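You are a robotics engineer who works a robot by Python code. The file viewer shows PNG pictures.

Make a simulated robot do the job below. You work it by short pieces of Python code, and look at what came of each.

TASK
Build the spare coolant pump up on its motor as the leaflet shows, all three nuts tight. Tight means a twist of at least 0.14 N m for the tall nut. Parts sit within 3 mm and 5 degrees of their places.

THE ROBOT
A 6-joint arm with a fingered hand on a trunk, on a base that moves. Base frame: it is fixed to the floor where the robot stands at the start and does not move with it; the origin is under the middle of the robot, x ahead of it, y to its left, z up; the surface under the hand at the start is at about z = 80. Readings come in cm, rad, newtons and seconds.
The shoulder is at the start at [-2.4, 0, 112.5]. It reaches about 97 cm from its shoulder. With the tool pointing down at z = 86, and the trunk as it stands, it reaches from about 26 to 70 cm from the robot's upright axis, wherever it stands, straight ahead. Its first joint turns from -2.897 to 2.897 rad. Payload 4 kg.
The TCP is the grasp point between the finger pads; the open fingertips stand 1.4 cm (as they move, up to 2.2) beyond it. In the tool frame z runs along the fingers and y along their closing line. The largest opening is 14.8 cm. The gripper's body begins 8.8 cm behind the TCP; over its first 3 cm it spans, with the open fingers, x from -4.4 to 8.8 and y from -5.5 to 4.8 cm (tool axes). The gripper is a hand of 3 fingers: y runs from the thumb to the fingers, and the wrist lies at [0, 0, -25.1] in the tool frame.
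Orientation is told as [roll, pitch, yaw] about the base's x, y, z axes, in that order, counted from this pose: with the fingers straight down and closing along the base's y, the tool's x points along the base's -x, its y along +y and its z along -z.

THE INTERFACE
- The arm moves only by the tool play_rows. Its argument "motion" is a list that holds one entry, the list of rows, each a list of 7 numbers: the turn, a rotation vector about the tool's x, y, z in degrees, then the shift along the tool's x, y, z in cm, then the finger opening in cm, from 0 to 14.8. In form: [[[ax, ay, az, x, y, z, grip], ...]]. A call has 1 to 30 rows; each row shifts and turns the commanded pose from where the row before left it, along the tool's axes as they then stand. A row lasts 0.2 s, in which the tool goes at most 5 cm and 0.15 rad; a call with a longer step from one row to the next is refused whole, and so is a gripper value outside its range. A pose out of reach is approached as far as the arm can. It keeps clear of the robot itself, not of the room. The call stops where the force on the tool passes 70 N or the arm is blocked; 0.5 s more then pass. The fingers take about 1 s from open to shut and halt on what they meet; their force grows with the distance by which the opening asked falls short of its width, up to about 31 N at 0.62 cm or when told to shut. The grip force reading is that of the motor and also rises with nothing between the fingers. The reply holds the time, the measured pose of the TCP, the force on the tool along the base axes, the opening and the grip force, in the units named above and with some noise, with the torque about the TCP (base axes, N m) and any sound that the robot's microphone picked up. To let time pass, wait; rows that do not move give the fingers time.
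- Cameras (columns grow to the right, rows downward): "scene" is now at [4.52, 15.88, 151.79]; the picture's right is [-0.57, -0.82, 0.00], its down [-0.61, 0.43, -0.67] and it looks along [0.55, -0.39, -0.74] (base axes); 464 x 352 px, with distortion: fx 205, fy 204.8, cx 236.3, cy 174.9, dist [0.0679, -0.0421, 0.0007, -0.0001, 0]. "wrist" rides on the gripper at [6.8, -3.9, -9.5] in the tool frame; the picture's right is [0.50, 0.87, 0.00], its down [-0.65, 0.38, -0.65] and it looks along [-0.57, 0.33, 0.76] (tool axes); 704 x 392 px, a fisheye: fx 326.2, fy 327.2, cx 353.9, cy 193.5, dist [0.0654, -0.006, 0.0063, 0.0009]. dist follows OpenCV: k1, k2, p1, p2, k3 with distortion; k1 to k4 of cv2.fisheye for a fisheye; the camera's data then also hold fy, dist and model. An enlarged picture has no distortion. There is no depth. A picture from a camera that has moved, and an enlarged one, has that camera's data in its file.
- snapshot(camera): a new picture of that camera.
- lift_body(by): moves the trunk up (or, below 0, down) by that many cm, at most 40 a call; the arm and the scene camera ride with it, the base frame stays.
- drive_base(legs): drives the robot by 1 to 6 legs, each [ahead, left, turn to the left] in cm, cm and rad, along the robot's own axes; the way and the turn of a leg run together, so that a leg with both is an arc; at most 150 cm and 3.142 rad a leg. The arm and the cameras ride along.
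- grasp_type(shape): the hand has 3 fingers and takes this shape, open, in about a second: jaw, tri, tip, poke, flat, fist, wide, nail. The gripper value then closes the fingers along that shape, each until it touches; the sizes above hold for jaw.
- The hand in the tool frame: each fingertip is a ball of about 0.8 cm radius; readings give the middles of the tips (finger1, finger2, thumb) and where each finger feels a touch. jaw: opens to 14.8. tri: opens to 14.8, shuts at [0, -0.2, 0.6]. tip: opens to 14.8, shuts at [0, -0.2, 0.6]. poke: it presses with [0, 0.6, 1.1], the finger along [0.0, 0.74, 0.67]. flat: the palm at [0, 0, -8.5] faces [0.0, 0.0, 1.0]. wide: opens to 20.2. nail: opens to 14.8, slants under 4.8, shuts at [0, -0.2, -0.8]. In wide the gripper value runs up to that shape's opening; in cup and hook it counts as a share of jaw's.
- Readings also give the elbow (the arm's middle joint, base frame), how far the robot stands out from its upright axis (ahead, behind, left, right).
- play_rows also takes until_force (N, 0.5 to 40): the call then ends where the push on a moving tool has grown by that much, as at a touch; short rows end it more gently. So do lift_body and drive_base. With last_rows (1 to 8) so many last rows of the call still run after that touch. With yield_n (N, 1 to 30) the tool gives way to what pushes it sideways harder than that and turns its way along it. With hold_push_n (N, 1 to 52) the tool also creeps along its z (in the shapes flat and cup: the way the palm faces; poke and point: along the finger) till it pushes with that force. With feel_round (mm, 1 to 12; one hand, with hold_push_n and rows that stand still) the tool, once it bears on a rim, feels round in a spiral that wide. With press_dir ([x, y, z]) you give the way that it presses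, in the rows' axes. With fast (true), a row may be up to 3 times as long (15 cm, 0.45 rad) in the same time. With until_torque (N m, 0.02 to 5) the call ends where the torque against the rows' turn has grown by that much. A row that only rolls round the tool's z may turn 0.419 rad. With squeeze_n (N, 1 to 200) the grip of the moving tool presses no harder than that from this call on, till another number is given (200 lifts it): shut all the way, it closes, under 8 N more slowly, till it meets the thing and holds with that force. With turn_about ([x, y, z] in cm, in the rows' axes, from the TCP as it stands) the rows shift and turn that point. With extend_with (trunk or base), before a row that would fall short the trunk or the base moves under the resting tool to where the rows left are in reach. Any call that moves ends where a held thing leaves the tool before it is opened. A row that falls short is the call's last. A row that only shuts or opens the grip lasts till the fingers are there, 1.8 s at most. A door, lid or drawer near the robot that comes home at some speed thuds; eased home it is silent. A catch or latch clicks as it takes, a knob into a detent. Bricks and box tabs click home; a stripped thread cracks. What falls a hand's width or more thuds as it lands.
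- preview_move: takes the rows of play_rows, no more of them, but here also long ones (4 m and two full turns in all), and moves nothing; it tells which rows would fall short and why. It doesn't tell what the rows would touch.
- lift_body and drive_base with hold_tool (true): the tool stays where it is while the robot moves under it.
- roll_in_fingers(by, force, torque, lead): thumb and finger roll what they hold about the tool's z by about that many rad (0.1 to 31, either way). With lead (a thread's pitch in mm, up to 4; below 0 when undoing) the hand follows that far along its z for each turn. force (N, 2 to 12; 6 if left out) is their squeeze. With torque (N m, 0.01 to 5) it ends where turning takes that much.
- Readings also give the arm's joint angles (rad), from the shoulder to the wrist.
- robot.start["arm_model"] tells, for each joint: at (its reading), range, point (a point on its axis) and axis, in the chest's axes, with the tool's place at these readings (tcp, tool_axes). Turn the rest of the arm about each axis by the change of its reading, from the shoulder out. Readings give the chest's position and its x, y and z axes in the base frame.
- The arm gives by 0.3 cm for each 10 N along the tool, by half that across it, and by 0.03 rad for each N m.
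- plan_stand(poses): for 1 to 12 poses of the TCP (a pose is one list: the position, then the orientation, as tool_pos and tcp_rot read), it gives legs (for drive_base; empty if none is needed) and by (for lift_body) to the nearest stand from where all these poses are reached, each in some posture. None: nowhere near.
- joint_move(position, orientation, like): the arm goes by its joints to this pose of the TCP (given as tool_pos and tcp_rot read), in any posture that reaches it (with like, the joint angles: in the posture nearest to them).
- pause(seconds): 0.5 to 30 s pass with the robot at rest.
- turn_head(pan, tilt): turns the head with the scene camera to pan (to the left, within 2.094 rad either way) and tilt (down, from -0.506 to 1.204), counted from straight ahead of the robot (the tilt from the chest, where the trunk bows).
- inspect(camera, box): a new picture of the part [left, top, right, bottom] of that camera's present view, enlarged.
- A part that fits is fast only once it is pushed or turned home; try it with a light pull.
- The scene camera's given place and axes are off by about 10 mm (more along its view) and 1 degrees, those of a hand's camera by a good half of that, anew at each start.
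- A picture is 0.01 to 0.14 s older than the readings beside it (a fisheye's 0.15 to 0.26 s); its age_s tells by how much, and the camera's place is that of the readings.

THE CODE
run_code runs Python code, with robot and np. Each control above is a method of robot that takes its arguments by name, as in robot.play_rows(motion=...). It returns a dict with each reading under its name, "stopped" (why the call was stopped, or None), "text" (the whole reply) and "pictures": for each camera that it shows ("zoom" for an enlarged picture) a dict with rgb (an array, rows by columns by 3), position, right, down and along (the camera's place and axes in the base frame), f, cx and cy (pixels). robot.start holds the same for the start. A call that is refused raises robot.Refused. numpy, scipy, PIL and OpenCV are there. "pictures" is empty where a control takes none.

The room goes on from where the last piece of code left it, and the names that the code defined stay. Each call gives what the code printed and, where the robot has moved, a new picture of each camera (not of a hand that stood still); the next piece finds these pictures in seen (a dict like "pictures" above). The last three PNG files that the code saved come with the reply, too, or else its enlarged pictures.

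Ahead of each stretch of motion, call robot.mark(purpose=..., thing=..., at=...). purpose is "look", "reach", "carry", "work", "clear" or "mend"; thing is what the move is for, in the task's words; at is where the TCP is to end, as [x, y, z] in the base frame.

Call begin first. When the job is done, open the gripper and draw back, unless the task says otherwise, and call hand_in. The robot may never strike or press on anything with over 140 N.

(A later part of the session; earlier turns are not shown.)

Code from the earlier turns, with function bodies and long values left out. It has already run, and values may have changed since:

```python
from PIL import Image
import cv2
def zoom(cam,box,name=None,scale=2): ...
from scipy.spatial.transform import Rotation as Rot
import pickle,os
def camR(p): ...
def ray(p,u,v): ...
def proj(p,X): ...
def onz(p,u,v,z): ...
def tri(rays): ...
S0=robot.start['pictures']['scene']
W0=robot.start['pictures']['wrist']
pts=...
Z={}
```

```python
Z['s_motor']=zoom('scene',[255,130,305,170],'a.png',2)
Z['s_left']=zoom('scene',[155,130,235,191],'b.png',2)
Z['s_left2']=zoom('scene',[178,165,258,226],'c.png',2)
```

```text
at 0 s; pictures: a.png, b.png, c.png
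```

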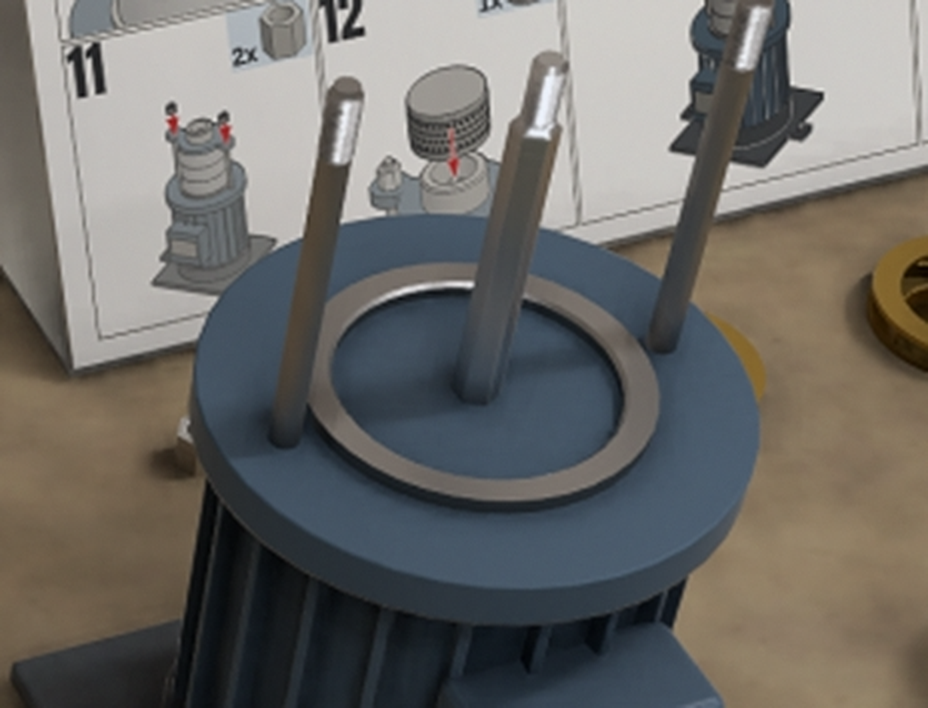

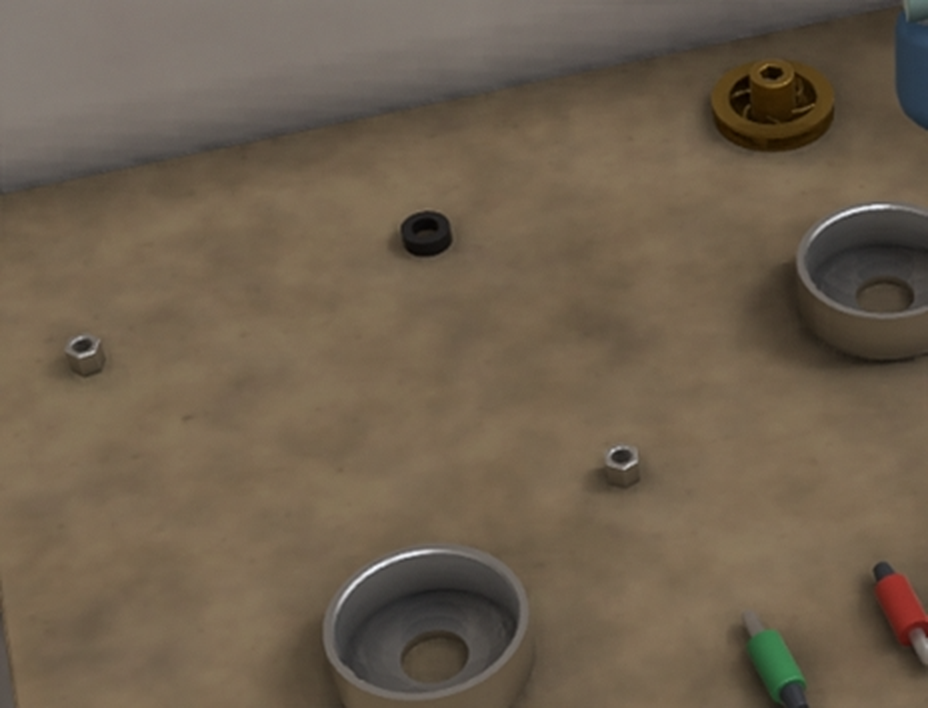

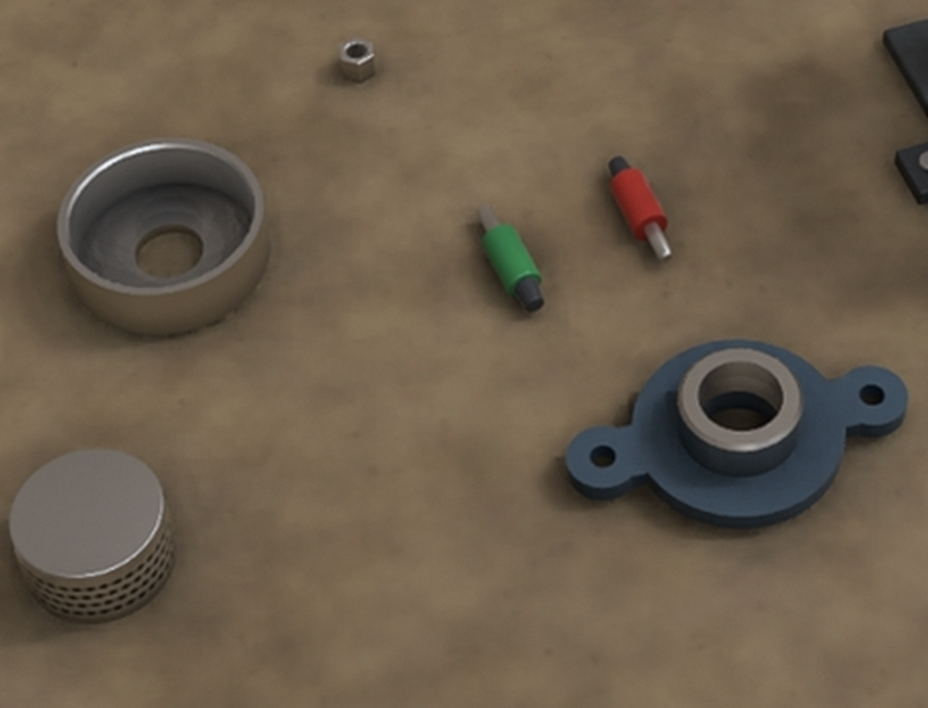

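```python
Z['w_b']=zoom('wrist',[110,0,330,230]); Z['w_c']=zoom('wrist',[250,0,470,230])
def up(u,s): return (u+0.5)/s-0.5
def R_(k,u,v,s): return ray(Z[k],up(u,s),up(v,s))
corr={
'shaft_top':(('s_motor',549,60,2),('w_motor',199,103,1.5)),
'studL_top':(('s_motor',345,86,2),('w_motor',593,424,1.5)),
'shaft_bot':(('s_motor',477,388,2),('w_motor',695,175,1.5)),
'studL_bot':(('s_motor',285,438,2),('w_motor',963,404,1.5)),
'studR_bot':(('s_motor',663,343,2),('w_motor2',650,663,1.5)),
'seal':(('s_left',426,226,2),('w_b',736,870,1.5)),
'nutA':(('s_left',83,345,2),('w_c',305,990,1.5)),
'nutB':(('s_left',621,455,2),('w_b',838,633,1.5)),
'imp1':(('s_left',771,72,2),('w_b',389,747,1.5)),
'bowl1hole':(('s_left2',169,253,2),('w_c',427,610,1.5)),
'bowl2hole':(('s_left',885,295,2),('w_b',519,527,1.5)),
'strainer':(('s_left2',88,513,2),('w_c',730,520,1.5)),
'coverholeL':(('s_left2',602,456,2),('w_c',452,100,1.5)),
'covertop':(('s_left2',741,396,2),('w_b',1003,98,1.5)),
}
for k,(a,b) in corr.items():
    print(k,tri([R_(*a),R_(*b)]))
from scipy.optimize import least_squares
def adj(o,d,x): return o+x[:3],Rot.from_rotvec(x[3:6]).apply(d)
def res(x):
    r=[]
    for k,(a,b) in corr.items():
        o1,d1=adj(*R_(*a),x[:6]);o2,d2=adj(*R_(*b),x[6:])
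        n=np.cross(d1,d2);n/=np.linalg.norm(n)
        r.append((o1-o2)@n/0.08)
    zs=[]
    for k,h in [('bowl1hole',0.2),('bowl2hole',0.2),('nutA',1.0),('nutB',1.0),('seal',0.7)]:
        a,b=corr[k];X,_=tri([adj(*R_(*a),x[:6]),adj(*R_(*b),x[6:])]);zs.append(X[2]-h)
    r+=list((np.array(zs)-np.mean(zs))/0.2)
    r+=[(np.mean(zs)-80)/1.0]
    r+=list(x[:3]/0.7)+list(x[3:6]/0.012)+list(x[6:9]/0.4)+list(x[9:]/0.007)
    return r
s=least_squares(res,np.zeros(12));x=s.x;print(x,s.fun)
for k,(a,b) in corr.items():
    print(k,tri([adj(*R_(*a),x[:6]),adj(*R_(*b),x[6:])]))
x_init=x.copy()
```

```text
shaft_top (array([ 45.476, -35.844, 105.741]), [0.8612641631605371, 0.8612641631605589])
studL_top (array([ 47.166, -31.713, 105.568]), [0.837804629502163, 0.8378046295021646])
shaft_bot (array([ 45.838, -36.322,  95.858]), [0.8440212158740303, 0.8440212158740095])
studL_bot (array([ 47.383, -31.96 ,  95.252]), [0.8769263958043171, 0.8769263958043299])
studR_bot (array([ 44.471, -40.967,  96.132]), [0.9484364385577707, 0.9484364385577856])
seal (array([ 85.181, -12.773,  80.122]), [0.6680239253014482, 0.6680239253014653])
nutA (array([85.475,  3.157, 81.096]), [0.6800225566823787, 0.6800225566823804])
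nutB (array([ 66.891, -12.76 ,  80.794]), [0.8087991712581182, 0.8087991712581343])
imp1 (array([ 86.284, -31.986,  79.857]), [0.5826688691190997, 0.5826688691191223])
bowl1hole (array([61.874, -1.655, 80.498]), [0.8078631163270524, 0.8078631163270612])
bowl2hole (array([ 69.989, -28.011,  79.477]), [0.8177186503291246, 0.8177186503291205])
strainer (array([50.903,  6.312, 83.489]), [0.888270754929323, 0.8882707549293115])
coverholeL (array([44.034, -9.924, 81.712]), [0.9920741437967041, 0.9920741437966916])
covertop (array([ 42.347, -14.721,  83.51 ]), [1.0147026840964641, 1.0147026840964706])
[-0.752 -0.515  0.498 -0.01   0.01   0.004  0.245  0.168 -0.302  0.002 -0.002 -0.005] [ 0.646  0.186 -1.72  -0.521  0.838  0.508 -0.371  0.538 -0.706 -0.717  0.606 -0.093  0.321  0.723 -0.046  0.078 -0.23  -0.064  0.262  0.87  -1.074
 -0.736  0.712 -0.817  0.812  0.344  0.613  0.421 -0.755  0.292 -0.234 -0.742]
shaft_top (array([ 45.691, -37.122, 104.896]), [0.025822762578422684, 0.02582276257842429])
studL_top (array([ 46.971, -32.273, 105.422]), [0.007429486708581226, 0.007429486708587686])
shaft_bot (array([ 45.681, -37.096,  95.476]), [0.06879557052387049, 0.06879557052388045])
studL_bot (array([ 47.02 , -32.398,  95.299]), [0.02083887712222975, 0.02083887712222517])
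studR_bot (array([ 44.534, -42.259,  95.238]), [0.03351140712284039, 0.03351140712284887])
seal (array([ 83.068, -12.996,  81.623]), [0.02031443192452183, 0.02031443192450575])
nutA (array([84.084,  2.543, 81.824]), [0.014833169996928068, 0.014833169996878805])
nutB (array([ 65.656, -13.075,  81.857]), [0.021513338936540876, 0.021513338936553435])
imp1 (array([ 82.833, -31.048,  82.676]), [0.028231253156266085, 0.028231253156246104])
bowl1hole (array([61.06 , -2.196, 81.061]), [0.02869412147451482, 0.028694121474506142])
bowl2hole (array([ 68.307, -27.813,  81.086]), [0.024224826880708494, 0.024224826880711765])
strainer (array([50.455,  5.74 , 83.597]), [0.0037172145458547906, 0.003717214545856204])
coverholeL (array([ 43.591, -10.409,  81.876]), [0.012830690320685532, 0.012830690320682202])
covertop (array([ 41.926, -15.188,  83.638]), [0.028904316504041343, 0.028904316504049635])
at 0 s; pictures: 020_zoom.png, 021_zoom.png
```

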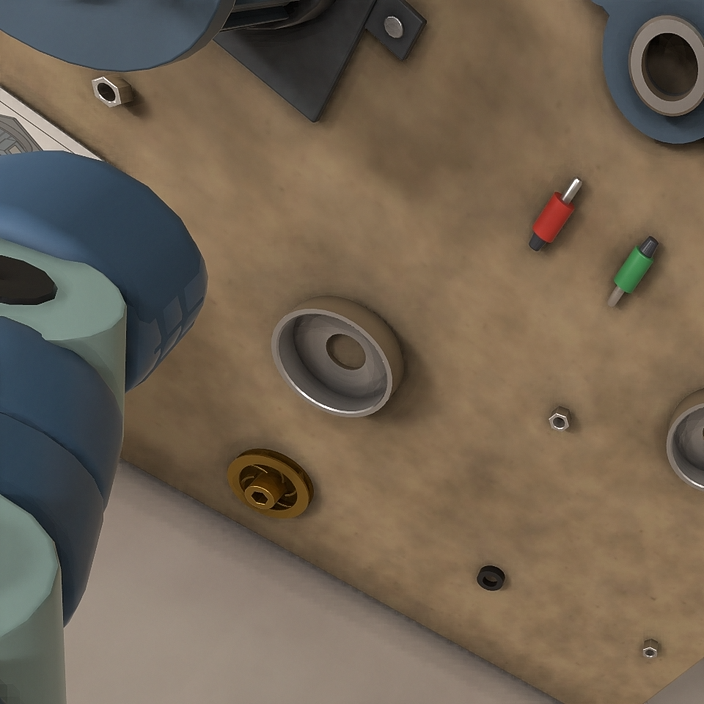

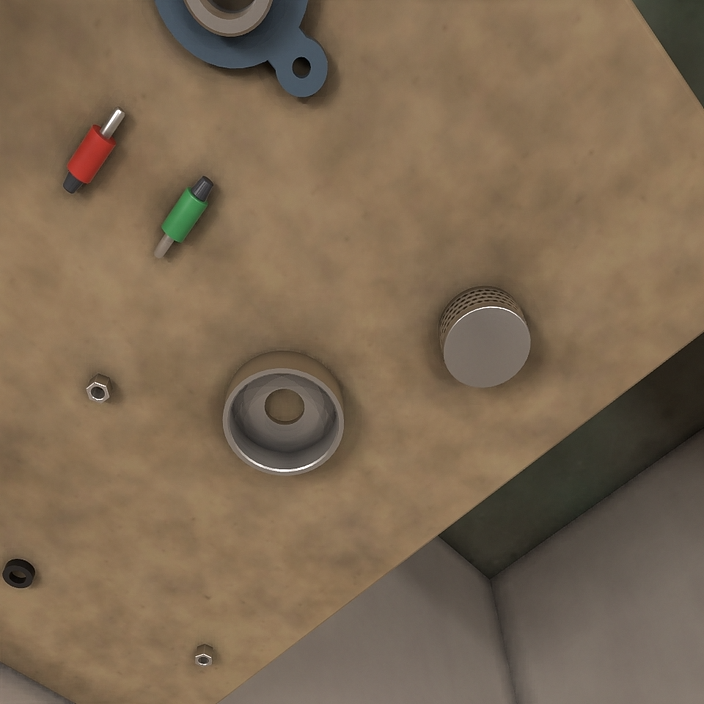

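```python
def aS(k,u,v,s): return adj(*R_(k,u,v,s),x_init[:6])
def aW(k,u,v,s): return adj(*R_(k,u,v,s),x_init[6:])
def hit(r,z): o,d=r; return o+d*(z-o[2])/d[2]
print('tall',hit(aW('w_motor',849,616,1.5),82.2))
print('imp2',hit(aW('w_motor2',236,500,1.5),83))
print('imp3',hit(aW('w_motor',200,80,1.5),83))
print('bowl3',hit(aW('w_motor2',466,205,1.5),81))
for k,a in {'tabFL':(500/3,784/3),'tabBL':(453/3,444/3),'tabF2':(1000/3,612/3),'leafL':(772/3,450/3),'leafR':(979/3,404/3),'leafback':(735/3,392/3)}.items():
    print(k,hit(adj(*ray(S0,*a),x_init[:6]),80.8))
P={'seal':(83.1,-13),'nutA':(84.1,2.5),'nutB':(65.7,-13.1),'imp1':(82.8,-31),'bowl1':(61.1,-2.2),'bowl2':(68.3,-27.8),'strainer':(50.5,5.7),'cover':(41.9,-15.2),'bowl3':(38,-56),'imp2':(50,-64)}
poses=[[*v,82,0,0,0] for v in P.values()]+[[45.7,-37.1,97,0,0,0],[45.7,-37.1,115,0,0,0]]
r=robot.plan_stand(poses=poses);print(r['text'])
for k in ['seal','nutA','imp1','imp2']:
    r=robot.plan_stand(poses=[[*P[k],82,0,0,0]]);print(k,r['text'])
```

```text
tall [ 58.678 -41.809  82.2  ]
imp2 [ 50.541 -65.643  83.   ]
imp3 [ 53.425 -55.677  83.   ]
bowl3 [ 37.589 -56.938  81.   ]
tabFL [37.25 19.27 80.8 ]
tabBL [96.708  3.723 80.8  ]
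tabF2 [ 20.251 -46.317  80.8  ]
leafL [ 64.48  -41.621  80.8  ]
leafR [ 52.765 -82.235  80.8  ]
leafback [ 81.815 -46.33   80.8  ]
legs: None
by: None
seal legs: [[30.0, -15.0, 0.0]]
by: -20.0
nutA legs: [[30.0, -15.0, 0.0]]
by: -20.0
imp1 legs: [[30.0, -15.0, 0.0]]
by: -20.0
imp2 legs: [[15.0, -22.5, 0.0]]
by: 0.0
at 0 s; pictures: scene, wrist
```

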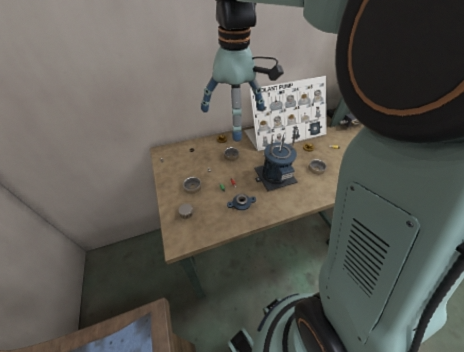

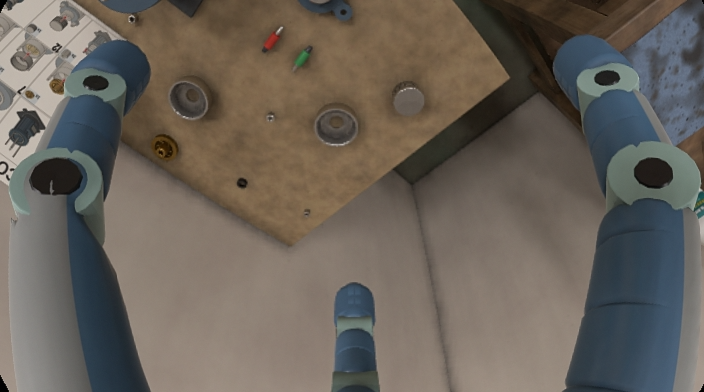

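```python
for x in [60,64,66,68,70,72,74,76,78,80,84,88]:
    r=robot.plan_stand(poses=[[x,0,82,0,0,0]]);print(x,r['legs'],r['by'])
for y in [60,64,68,72,76]:
    r=robot.plan_stand(poses=[[0,-y,82,0,0,0]]);print('side',y,r['legs'],r['by'])
r=robot.preview_move(motion=[[[0,0,0,-41.5,-3.3,41.6,14.8]]]);print(r['text'])
r=robot.preview_move(motion=[[[0,0,0,-31.5,9.7,41.6,14.8]]]);print(r['text'])
r=robot.preview_move(motion=[[[0,0,0,-27.5,9.7,41.6,14.8]]]);print(r['text'])
zoom('scene',[190,220,420,352],'a.png')
```

```text
60 [[7.5, 0.0, 0.0]] 0.0
64 [[15.0, 0.0, 0.0]] 0.0
66 [[15.0, 0.0, 0.0]] 0.0
68 [[15.0, 0.0, 0.0]] 0.0
70 [[15.0, 0.0, 0.0]] 0.0
72 [[15.0, 0.0, 0.0]] 0.0
74 [[22.5, -15.0, 0.0]] -20.0
76 [[30.0, -15.0, 0.0]] -20.0
78 [[30.0, -15.0, 0.0]] -20.0
80 [[30.0, -15.0, 0.0]] -20.0
84 [[30.0, -15.0, 0.0]] -20.0
88 [[67.5, 37.5, 0.0]] 0.0
side 60 [[0.0, -7.5, 0.0]] 0.0
side 64 [[0.0, -7.5, 0.0]] 0.0
side 68 [[0.0, -15.0, 0.0]] 0.0
side 72 [[0.0, -15.0, 0.0]] 0.0
side 76 [[0.0, -22.5, 0.0]] 0.0
would fall short: row 1 (row 1: the arm is stretched; short by 20.8 cm and 0.0 rad; no clear posture reaches the last pose from here; it does with the base 20.0 cm ahead and 0.0 to the left; with extend_with the robot looks for a place from which the rows are in reach)
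fingertips at the last pose, as now bent (base frame): [[76.0, -8.9, 81.4], [90.2, -8.9, 81.4], [83.1, -21.2, 81.4]]
would fall short: row 1 (row 1: the arm is stretched; short by 5.4 cm and 0.0 rad; no clear posture reaches the last pose from here; it does with the base 10.0 cm ahead and 0.0 to the left; it does with the tool turned by [0.0, -0.524, 0.0] rad about the base axes; with extend_with the robot looks for a place from which the rows are in reach)
fingertips at the last pose, as now bent (base frame): [[66.0, 4.1, 81.4], [80.2, 4.1, 81.4], [73.1, -8.2, 81.4]]
every row is in reach
fingertips at the last pose, as now bent (base frame): [[62.0, 4.1, 81.4], [76.2, 4.1, 81.4], [69.1, -8.2, 81.4]]
at 0 s; pictures: scene, wrist, a.png
```

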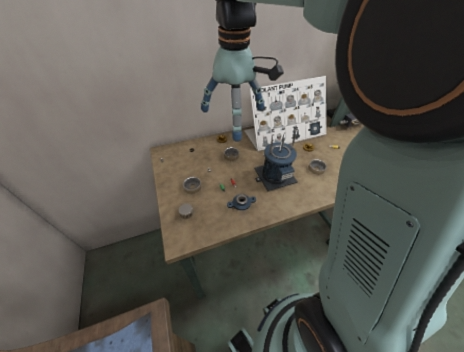

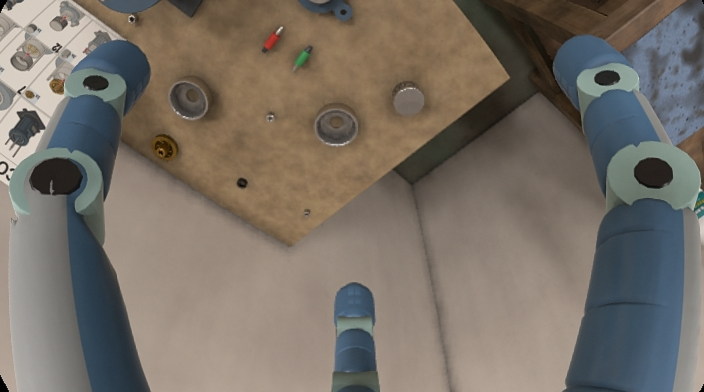

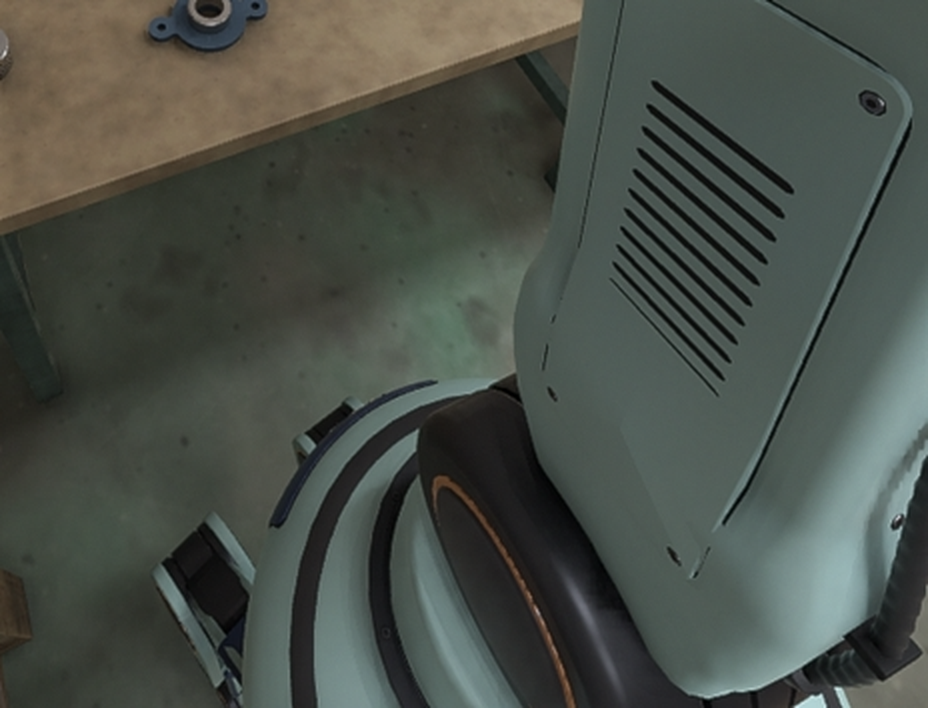

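```python
for nm,(u,v) in {'ring1':(259,318),'ring2':(270,300),'ring3':(296,293),'ring4':(250,345),'wheelA':(240,322),'wheelB':(273,298),'leg':(201,297),'legtop':(192,260),'leg2':(327,250)}.items():
    print(nm,[hit(adj(*ray(S0,u,v),x_init[:6]),z).round(1) for z in (0,20,60,80,96,105)])
for y in [-10,-20,-30,-40,-50]:
  for x in [66,72,78,84]:
    r=robot.plan_stand(poses=[[x,y,82,0,0,0]]);print(x,y,r['legs'],r['by'])
```

```text
ring1 [array([11.8, -9.5,  0. ]), array([10.7, -6.2, 20. ]), array([ 8.6,  0.3, 60. ]), array([ 7.6,  3.6, 80. ]), array([ 6.7,  6.2, 96. ]), array([  6.3,   7.6, 105. ])]
ring2 [array([ 15. , -21.2,   0. ]), array([ 13.6, -16.4,  20. ]), array([10.6, -6.8, 60. ]), array([ 9.1, -2. , 80. ]), array([ 7.9,  1.8, 96. ]), array([  7.3,   4. , 105. ])]
ring3 [array([  8.4, -37.8,   0. ]), array([  7.8, -30.8,  20. ]), array([  6.6, -16.9,  60. ]), array([ 6. , -9.9, 80. ]), array([ 5.5, -4.3, 96. ]), array([  5.2,  -1.2, 105. ])]
ring4 [array([5. , 2.6, 0. ]), array([ 4.8,  4.2, 20. ]), array([ 4.5,  7.6, 60. ]), array([ 4.4,  9.3, 80. ]), array([ 4.2, 10.6, 96. ]), array([  4.2,  11.4, 105. ])]
wheelA [array([16.7,  1.1,  0. ]), array([15.,  3., 20.]), array([11.6,  6.7, 60. ]), array([ 9.9,  8.6, 80. ]), array([ 8.6, 10.1, 96. ]), array([  7.8,  10.9, 105. ])]
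wheelB [array([ 14.8, -23.5,   0. ]), array([ 13.3, -18.4,  20. ]), array([10.4, -8.2, 60. ]), array([ 9. , -3.1, 80. ]), array([ 7.8,  1. , 96. ]), array([  7.2,   3.3, 105. ])]
leg [array([41.5, 14.1,  0. ]), array([36.6, 14.3, 20. ]), array([26.6, 14.6, 60. ]), array([21.7, 14.8, 80. ]), array([17.7, 14.9, 96. ]), array([ 15.5,  15. , 105. ])]
legtop [array([65.6,  8.6,  0. ]), array([57.5,  9.5, 20. ]), array([41.2, 11.3, 60. ]), array([33.1, 12.2, 80. ]), array([26.6, 12.9, 96. ]), array([ 23. ,  13.3, 105. ])]
leg2 [array([ 15.4, -77.8,  -0. ]), array([ 13.8, -65.5,  20. ]), array([ 10.8, -41.1,  60. ]), array([  9.3, -28.8,  80. ]), array([  8.1, -19.1,  96. ]), array([  7.4, -13.6, 105. ])]
66 -10 [[15.0, 0.0, 0.0]] 0.0
72 -10 [[15.0, -7.5, 0.0]] 0.0
78 -10 [[30.0, -15.0, 0.0]] -20.0
84 -10 [[30.0, -15.0, 0.0]] -20.0
66 -20 [[15.0, 0.0, 0.0]] 0.0
72 -20 [[22.5, -15.0, 0.0]] -20.0
78 -20 [[30.0, -15.0, 0.0]] -20.0
84 -20 [[30.0, -15.0, 0.0]] -20.0
66 -30 [[15.0, -7.5, 0.0]] 0.0
72 -30 [[22.5, -15.0, 0.0]] -20.0
78 -30 [[30.0, -15.0, 0.0]] -20.0
84 -30 [[30.0, -15.0, 0.0]] -20.0
66 -40 [[15.0, -22.5, 0.0]] 0.0
72 -40 [[22.5, -22.5, 0.0]] -20.0
78 -40 [[30.0, -15.0, 0.0]] -20.0
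84 -40 [[30.0, -15.0, 0.0]] -20.0
66 -50 [[15.0, -30.0, 0.0]] 0.0
72 -50 [[22.5, -30.0, 0.0]] -20.0
78 -50 [[22.5, -45.0, 0.0]] -20.0
84 -50 [[22.5, -45.0, 0.0]] -20.0
at 0 s; pictures: scene, wrist
```

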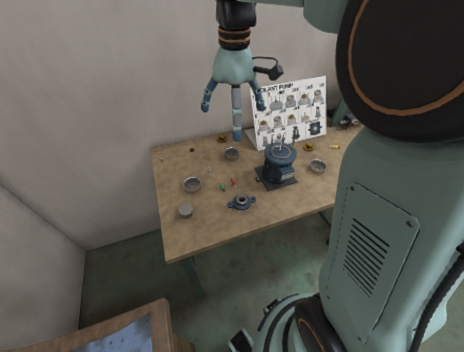

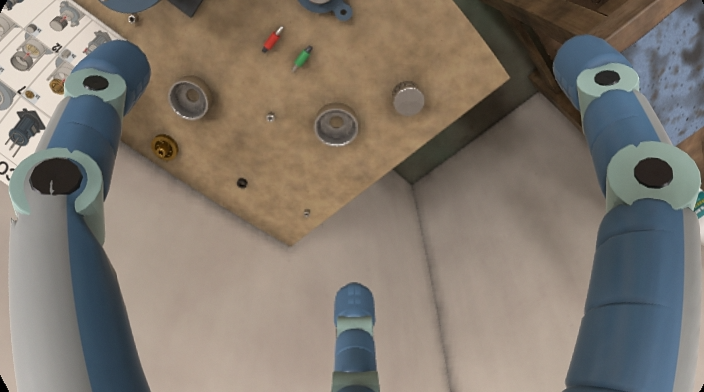

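```python
robot.mark(purpose='look',thing='room for the base at the bench',at=[41.6,-9.7,123.6])
r=robot.turn_head(pan=-0.1,tilt=1.2);print(r['text'])
S1=robot.snapshot(camera='scene')['pictures']['scene']
Image.fromarray(S1['rgb']).resize((464*2,352*2),Image.LANCZOS).save('a.png')
print({a:b for a,b in S1.items() if a!='rgb'})
```

```text
t: 1.3
tool_pos: [41.6, -9.67, 123.61]
tcp_rot: [0.0, -0.002, -0.001]
ft_force: [-0.2, 0.2, -0.1]
torque: [0.03, 0.01, -0.01]
opening: 14.78
finger_force: 0.1
shape: jaw
fingertips: [[7.11, 4.03, 0.55], [-7.04, 4.12, 0.61], [0.04, -8.27, 0.54]]
joint angles: [0.243, 0.047, 0.0, 1.508, 0.031, 1.457, -1.815]
elbow: [7.64, -1.21, 148.79]
trunk travel left (down, up): [-27.5, 4.2]
robot x, y, heading: [-0.21, 0.22, 0.001]
stands out: [49.9, 27.8, 33.9, 26.0]
chest position: [-5.47, 0.05, 112.9]
chest axes: [[0.9912, 0.0, -0.1322], [0.0, 1.0, 0.0], [0.1322, 0.0, 0.9912]]
head pan, tilt: [-0.098, 1.201]
{'position': array([  3.33,  20.4 , 149.  ]), 'right': array([-0.098, -0.995,  0.   ]), 'down': array([-0.928,  0.091, -0.361]), 'along': array([ 0.359, -0.035, -0.932]), 'f': 205.0, 'cx': 236.3, 'cy': 174.9, 'fy': 204.8, 'dist': array([ 0.068, -0.042,  0.001, -0.   ,  0.   ]), 'model': 'radial', 'age_s': 0.036}
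at 1 s; pictures: scene, wrist, a.png
```

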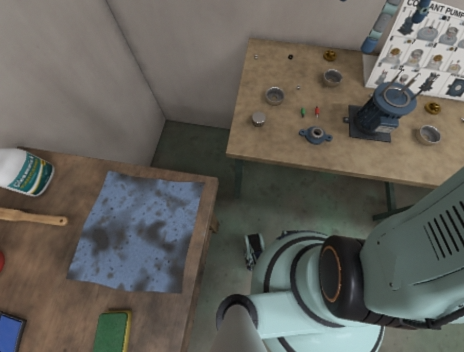

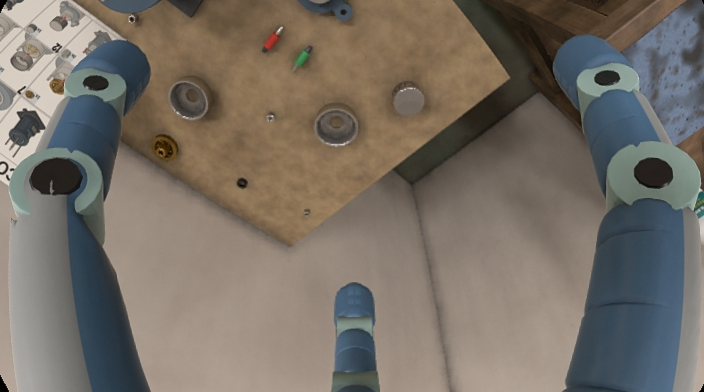

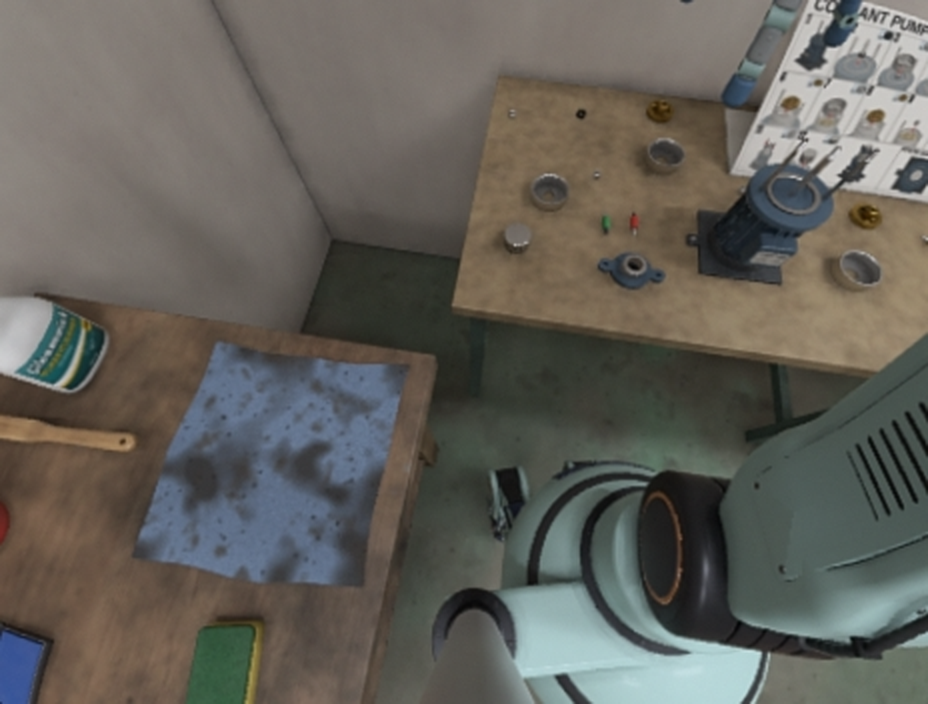

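```python
# camera mount error is fixed in camera axes
def mount(pref,x):
    R=camR(pref); return R.T@x[:3],R.T@x[3:6]
mS=mount(S0,x_init[:6]); mW=mount(W0,x_init[6:])
def corrp(p,m):
    q=dict(p);R=camR(p);q['position']=np.array(p['position'])+R@m[0]
    R2=R@Rot.from_rotvec(m[1]).as_matrix();q['right'],q['down'],q['along']=R2.T
    return q
S1c=corrp(S1,mS)
for nm,(u,v) in {'bodyL':(503,570),'bodyF':(600,461),'bodyFL':(535,495),'wheel':(505,468),'legfoot':(476,395),'leg2foot':(783,425),'foot2':(748,436),'t2corner':(436,356),'t2edge':(380,650),'tabFL':(453,307),'tabF':(870,370),'tabF1':(660,338)}.items():
    print(nm,[onz(S1c,u/2,v/2,z).round(1) for z in (0,20,60,80.5,90,100)])
zoom('scene',[210,190,400,335],'a.png')
```

```text
bodyL [array([-15.7,   9.8,   0. ]), array([-13.2,  11.1,  20. ]), array([-8.2, 13.7, 60. ]), array([-5.6, 15.1, 80.5]), array([-4.4, 15.7, 90. ]), array([ -3.1,  16.3, 100. ])]
bodyF [array([ 14.7, -28.2,   0. ]), array([ 13.2, -21.8,  20. ]), array([10.1, -9. , 60. ]), array([ 8.5, -2.5, 80.5]), array([ 7.7,  0.6, 90. ]), array([  7. ,   3.7, 100. ])]
bodyFL [array([ 5.5, -3.7,  0. ]), array([ 5.2, -0.6, 20. ]), array([ 4.5,  5.6, 60. ]), array([ 4.2,  8.8, 80.5]), array([ 4.1, 10.3, 90. ]), array([  3.9,  11.8, 100. ])]
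wheel [array([15.1,  5.4,  0. ]), array([13.5,  7.3, 20. ]), array([10.3, 11.1, 60. ]), array([ 8.7, 13. , 80.5]), array([ 7.9, 13.9, 90. ]), array([  7.1,  14.9, 100. ])]
legfoot [array([42.1, 13.1,  0. ]), array([36.9, 14. , 20. ]), array([26.5, 15.7, 60. ]), array([21.1, 16.6, 80.5]), array([18.6, 17. , 90. ]), array([ 16. ,  17.4, 100. ])]
leg2foot [array([ 22. , -95.9,   0. ]), array([ 19.4, -80.5,  20. ]), array([ 14.4, -49.6,  60. ]), array([ 11.8, -33.8,  80.5]), array([ 10.6, -26.4,  90. ]), array([  9.4, -18.7, 100. ])]
foot2 [array([ 19.1, -82.2,   0. ]), array([ 17. , -68.6,  20. ]), array([ 12.7, -41.4,  60. ]), array([ 10.5, -27.4,  80.5]), array([  9.5, -21. ,  90. ]), array([  8.4, -14.2, 100. ])]
t2corner [array([58.9, 27.1,  0. ]), array([51.5, 26.1, 20. ]), array([36.5, 24.1, 60. ]), array([28.9, 23.1, 80.5]), array([25.4, 22.6, 90. ]), array([ 21.6,  22.1, 100. ])]
t2edge [array([-33. ,  48.8,   0. ]), array([-28.2,  44.9,  20. ]), array([-18.5,  37.1,  60. ]), array([-13.5,  33.1,  80.5]), array([-11.3,  31.2,  90. ]), array([ -8.8,  29.3, 100. ])]
tabFL [array([79.6, 19. ,  0. ]), array([69.3, 19.1, 20. ]), array([48.9, 19.2, 60. ]), array([38.4, 19.3, 80.5]), array([33.6, 19.3, 90. ]), array([ 28.5,  19.4, 100. ])]
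tabF [array([  39.5, -136.2,    0. ]), array([  34.6, -115.4,   20. ]), array([ 24.9, -73.7,  60. ]), array([ 19.9, -52.4,  80.5]), array([ 17.6, -42.5,  90. ]), array([ 15.2, -32.1, 100. ])]
tabF1 [array([ 59., -61.,   0.]), array([ 51.5, -50.3,  20. ]), array([ 36.6, -28.7,  60. ]), array([ 28.9, -17.7,  80.5]), array([ 25.4, -12.5,  90. ]), array([ 21.6,  -7.2, 100. ])]
at 1 s; pictures: a.png
```

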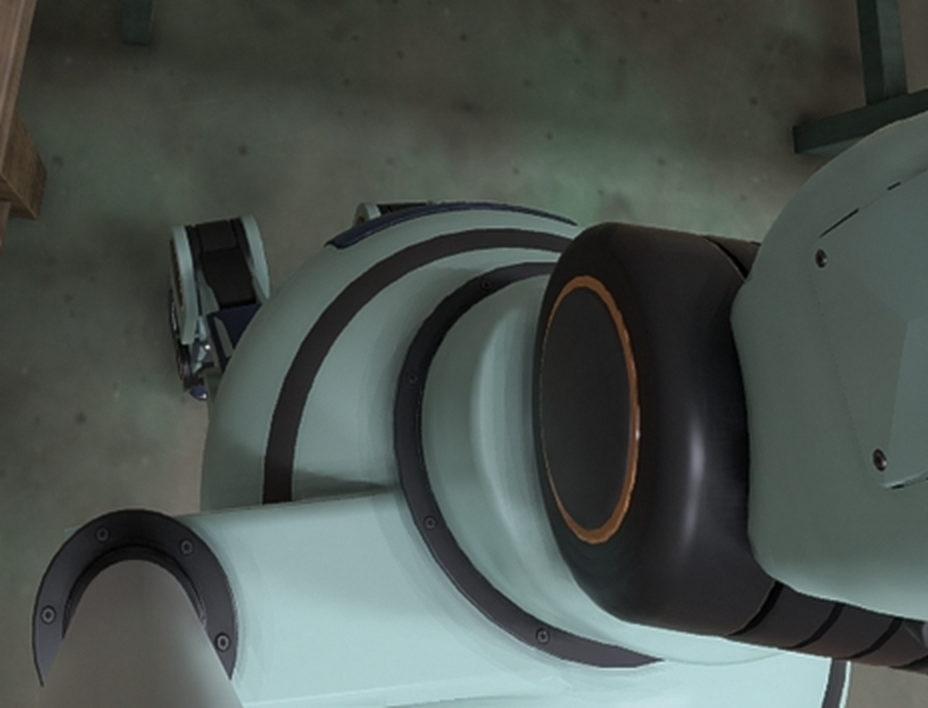

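```python
S0c=corrp(S0,mS);W0c=corrp(W0,mW)
o,d=ray(S0c,751/3,262/3)
for z in (100,104,108,112): print(z,hit((o,d),z))
R0=np.diag([-1.,1,-1])
def Rof(rpy): return Rot.from_euler('xyz',rpy).as_matrix()@R0
def Ryaw(deg): return Rof([0,0,np.radians(deg)])
LOG=[]
ST={'r':robot.start}
def upd(r):
    if 'tool_pos' in r: ST['r']=r
    return r
def cur(): r=ST['r'];return np.array(r['tool_pos'],float),Rof(r['tcp_rot'])
def show(r,keys=('t','tool_pos','tcp_rot','ft_force','torque','opening','finger_force')):
    print('; '.join(f"{k}={r.get(k)}" for k in keys),'| stopped:',r.get('stopped'))
def rows_from(poses,p0,R0_):
    rows=[];p,R=p0,R0_
    for (q,Q,g) in poses:
        rv=Rot.from_matrix(R.T@Q).as_rotvec()
        rows.append([*np.degrees(rv),*(R.T@(q-p)),g]);p,R=q,Q
    return [[float(a) for a in r] for r in rows]
p,R=cur()
rows=rows_from([(np.array([50,-10,110.]),Ryaw(-44),14.8),(np.array([55,-20,100.]),Ryaw(-90),14.8)],p,R)
r=robot.preview_move(motion=[rows]);print(r['text'])
print(np.array([55,-20,100.])+(Ryaw(-90)@np.array(ST['r']['fingertips']).T).T)
# sizes
def cz(k): return corrp(Z[k],mS if k[0]=='s' else mW)
def dia(k,a,b,z,s): 
    A=onz(cz(k),up(a[0],s),up(a[1],s),z);B=onz(cz(k),up(b[0],s),up(b[1],s),z);return round(float(np.linalg.norm(A-B)),2),((A+B)/2).round(2)
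print('bowl',dia('w_c',(335,632),(517,632),83.6,1.5),'hole',dia('w_c',(397,610),(457,610),81,1.5))
print('strainer',dia('w_c',(664,520),(796,520),83.6,1.5))
print('seal',dia('s_left',(401,228),(452,226),81.6,2))
print('imp',dia('s_left',(711,100),(834,100),81.8,2),'hub',dia('s_left',(749,73),(794,73),83.3,2))
print('flange',dia('s_motor',(195,365),(759,425),95.3,2),'ring',dia('s_motor',(308,372),(659,395),95.6,2),dia('s_motor',(331,372),(625,395),95.6,2))
```

```text
100 [ 91.187 -55.796 100.   ]
104 [ 84.5   -50.353 104.   ]
108 [ 77.812 -44.909 108.   ]
112 [ 71.125 -39.465 112.   ]
every row is in reach
fingertips at the last pose, as now bent (base frame): [[59.1, -12.9, 99.3], [59.1, -27.1, 99.3], [46.8, -20.0, 99.3]]
[[ 59.03 -12.89  99.45]
 [ 59.12 -27.04  99.39]
 [ 46.73 -19.96  99.46]]
bowl (7.57, array([60.74, -2.3 , 83.6 ])) hole (2.6, array([61.12, -2.17, 81.  ]))
strainer (5.17, array([50.46,  5.74, 83.6 ]))
seal (2.26, array([ 83.05, -12.99,  81.6 ]))
imp (5.81, array([ 81.93, -30.55,  81.8 ])) hub (2.11, array([ 82.01, -30.61,  83.3 ]))
flange (13.16, array([ 45.64, -37.13,  95.3 ])) ring (8.19, array([ 45.61, -37.29,  95.6 ])) (6.85, array([ 45.68, -37.18,  95.6 ]))
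at 1 s; pictures: scene, wrist
```

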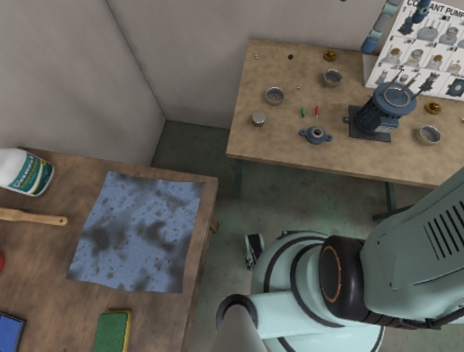

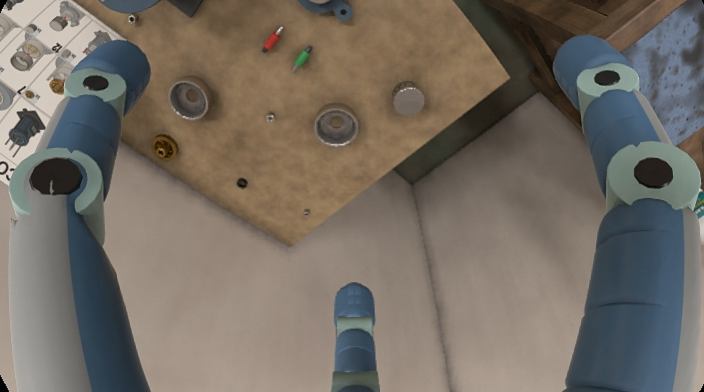

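```python
import time
VIEWS=[]
def tiles(name,boxes=None,cam='wrist'):
    r=ST['r']
    if boxes is None:
        boxes=[[x,y,x+130,y+130] for y in (0,120,240) for x in (50,170,290,410,530)]
    T=[robot.inspect(camera=cam,box=b)['pictures']['zoom'] for b in boxes]
    full=robot.snapshot(camera=cam)
    v={'name':name,'cam':cam,'tiles':T,'full':full['pictures'][cam],'r':{k:x for k,x in r.items() if k not in('pictures',)}}
    VIEWS.append(v);return v
t=time.time();v=tiles('start');print(time.time()-t,[round(p['f']) for p in v['tiles']])
print(robot.snapshot(camera='wrist')['text'])
def blank():
    Image.new('RGB',(8,8)).save('z.png')
blank()
print(os.cpu_count(),cv2.__version__)
```

```text
14.111747741699219 [857, 1336, 1512, 1331, 848, 1049, 1530, 1724, 1522, 1039, 890, 1382, 1565, 1374, 881]
taken
2 4.12.0
at 1 s; pictures: z.png
```

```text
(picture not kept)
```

```python
robot.mark(purpose='reach',thing='seal ring (stand at the bench)',at=[56.7,-30.8,123.6])
r=upd(robot.drive_base(legs=[[19.0,-11.3,-0.253]]));print(r['text'])
r=upd(robot.turn_head(pan=-0.5,tilt=0.9));print(r['text'])
```

```text
t: 3.4
tool_pos: [55.55, -32.9, 123.64]
tcp_rot: [0.0, -0.002, -0.246]
ft_force: [0.1, -0.2, -0.4]
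torque: [0.04, 0.0, 0.0]
opening: 14.78
finger_force: 0.1
shape: jaw
fingertips: [[7.11, 4.03, 0.55], [-7.04, 4.12, 0.61], [0.04, -8.27, 0.54]]
joint angles: [0.243, 0.047, 0.0, 1.508, 0.031, 1.457, -1.815]
elbow: [24.63, -16.53, 148.84]
trunk travel left (down, up): [-27.5, 4.2]
robot x, y, heading: [17.32, -13.29, -0.249]
stands out: [50.0, 27.7, 33.9, 26.0]
chest position: [12.15, -12.05, 112.89]
chest axes: [[0.9613, -0.2413, -0.1328], [0.2435, 0.9699, 0.0004], [0.1287, -0.0327, 0.9911]]
head pan, tilt: [-0.098, 1.201]
t: 4.7
tool_pos: [55.52, -32.88, 123.66]
tcp_rot: [0.0, -0.002, -0.246]
ft_force: [0.2, 0.4, -0.4]
torque: [-0.02, 0.01, 0.02]
opening: 14.78
finger_force: 0.1
shape: jaw
fingertips: [[7.11, 4.03, 0.55], [-7.04, 4.12, 0.61], [0.04, -8.27, 0.54]]
joint angles: [0.243, 0.047, 0.0, 1.508, 0.031, 1.457, -1.815]
elbow: [24.78, -16.48, 148.59]
trunk travel left (down, up): [-27.5, 4.2]
robot x, y, heading: [17.35, -13.31, -0.249]
stands out: [49.9, 27.8, 35.7, 26.0]
chest position: [12.13, -12.03, 112.88]
chest axes: [[0.9613, -0.2416, -0.1322], [0.2437, 0.9698, 0.0], [0.1282, -0.0322, 0.9912]]
head pan, tilt: [-0.497, 0.901]
at 5 s; pictures: scene, wrist
```

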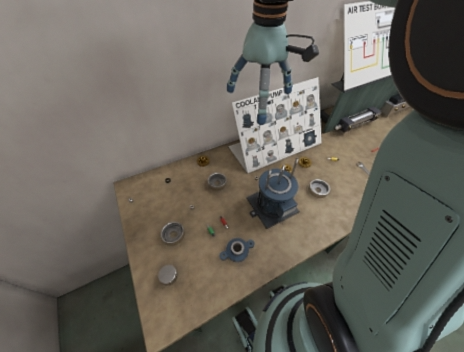

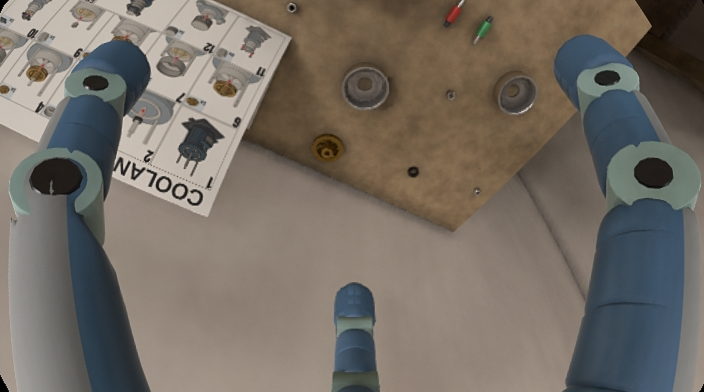

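```python
v=tiles('afterdrive')
P.update({'tall':(58.7,-41.8),'imp3':(53.4,-55.7),'imp2':(50.5,-65.6),'bowl3':(37.6,-56.9),'imp1':(82,-30.6)})
p,R=cur()
for k,xy in P.items():
    rows=rows_from([(np.array([*xy,100.]),Ryaw(-44),5),(np.array([*xy,82.]),Ryaw(-44),5)],p,R)
    r=robot.preview_move(motion=[rows]);print(k,r['text'].split('\n')[0])
zoom('scene',[230,75,325,175],'a.png')
zoom('wrist',[170,10,300,200],'b.png',1.5)
Z['s2_motor']=zoom('scene',[245,150,335,225],'c.png')
```

```text
seal every row is in reach
nutA every row is in reach
nutB every row is in reach
imp1 every row is in reach
bowl1 every row is in reach
bowl2 every row is in reach
strainer every row is in reach
cover would fall short: row 2 (row 2: joint 3 at its end (1 is at the shoulder); short by 12.5 cm and 0.0 rad; the last pose is in reach with the trunk moved by -5.0 cm; with extend_with the robot looks for a place from which the rows are in reach)
bowl3 every row is in reach
imp2 every row is in reach
tall every row is in reach
imp3 every row is in reach
at 5 s; pictures: scene, wrist, a.png, b.png, c.png
```

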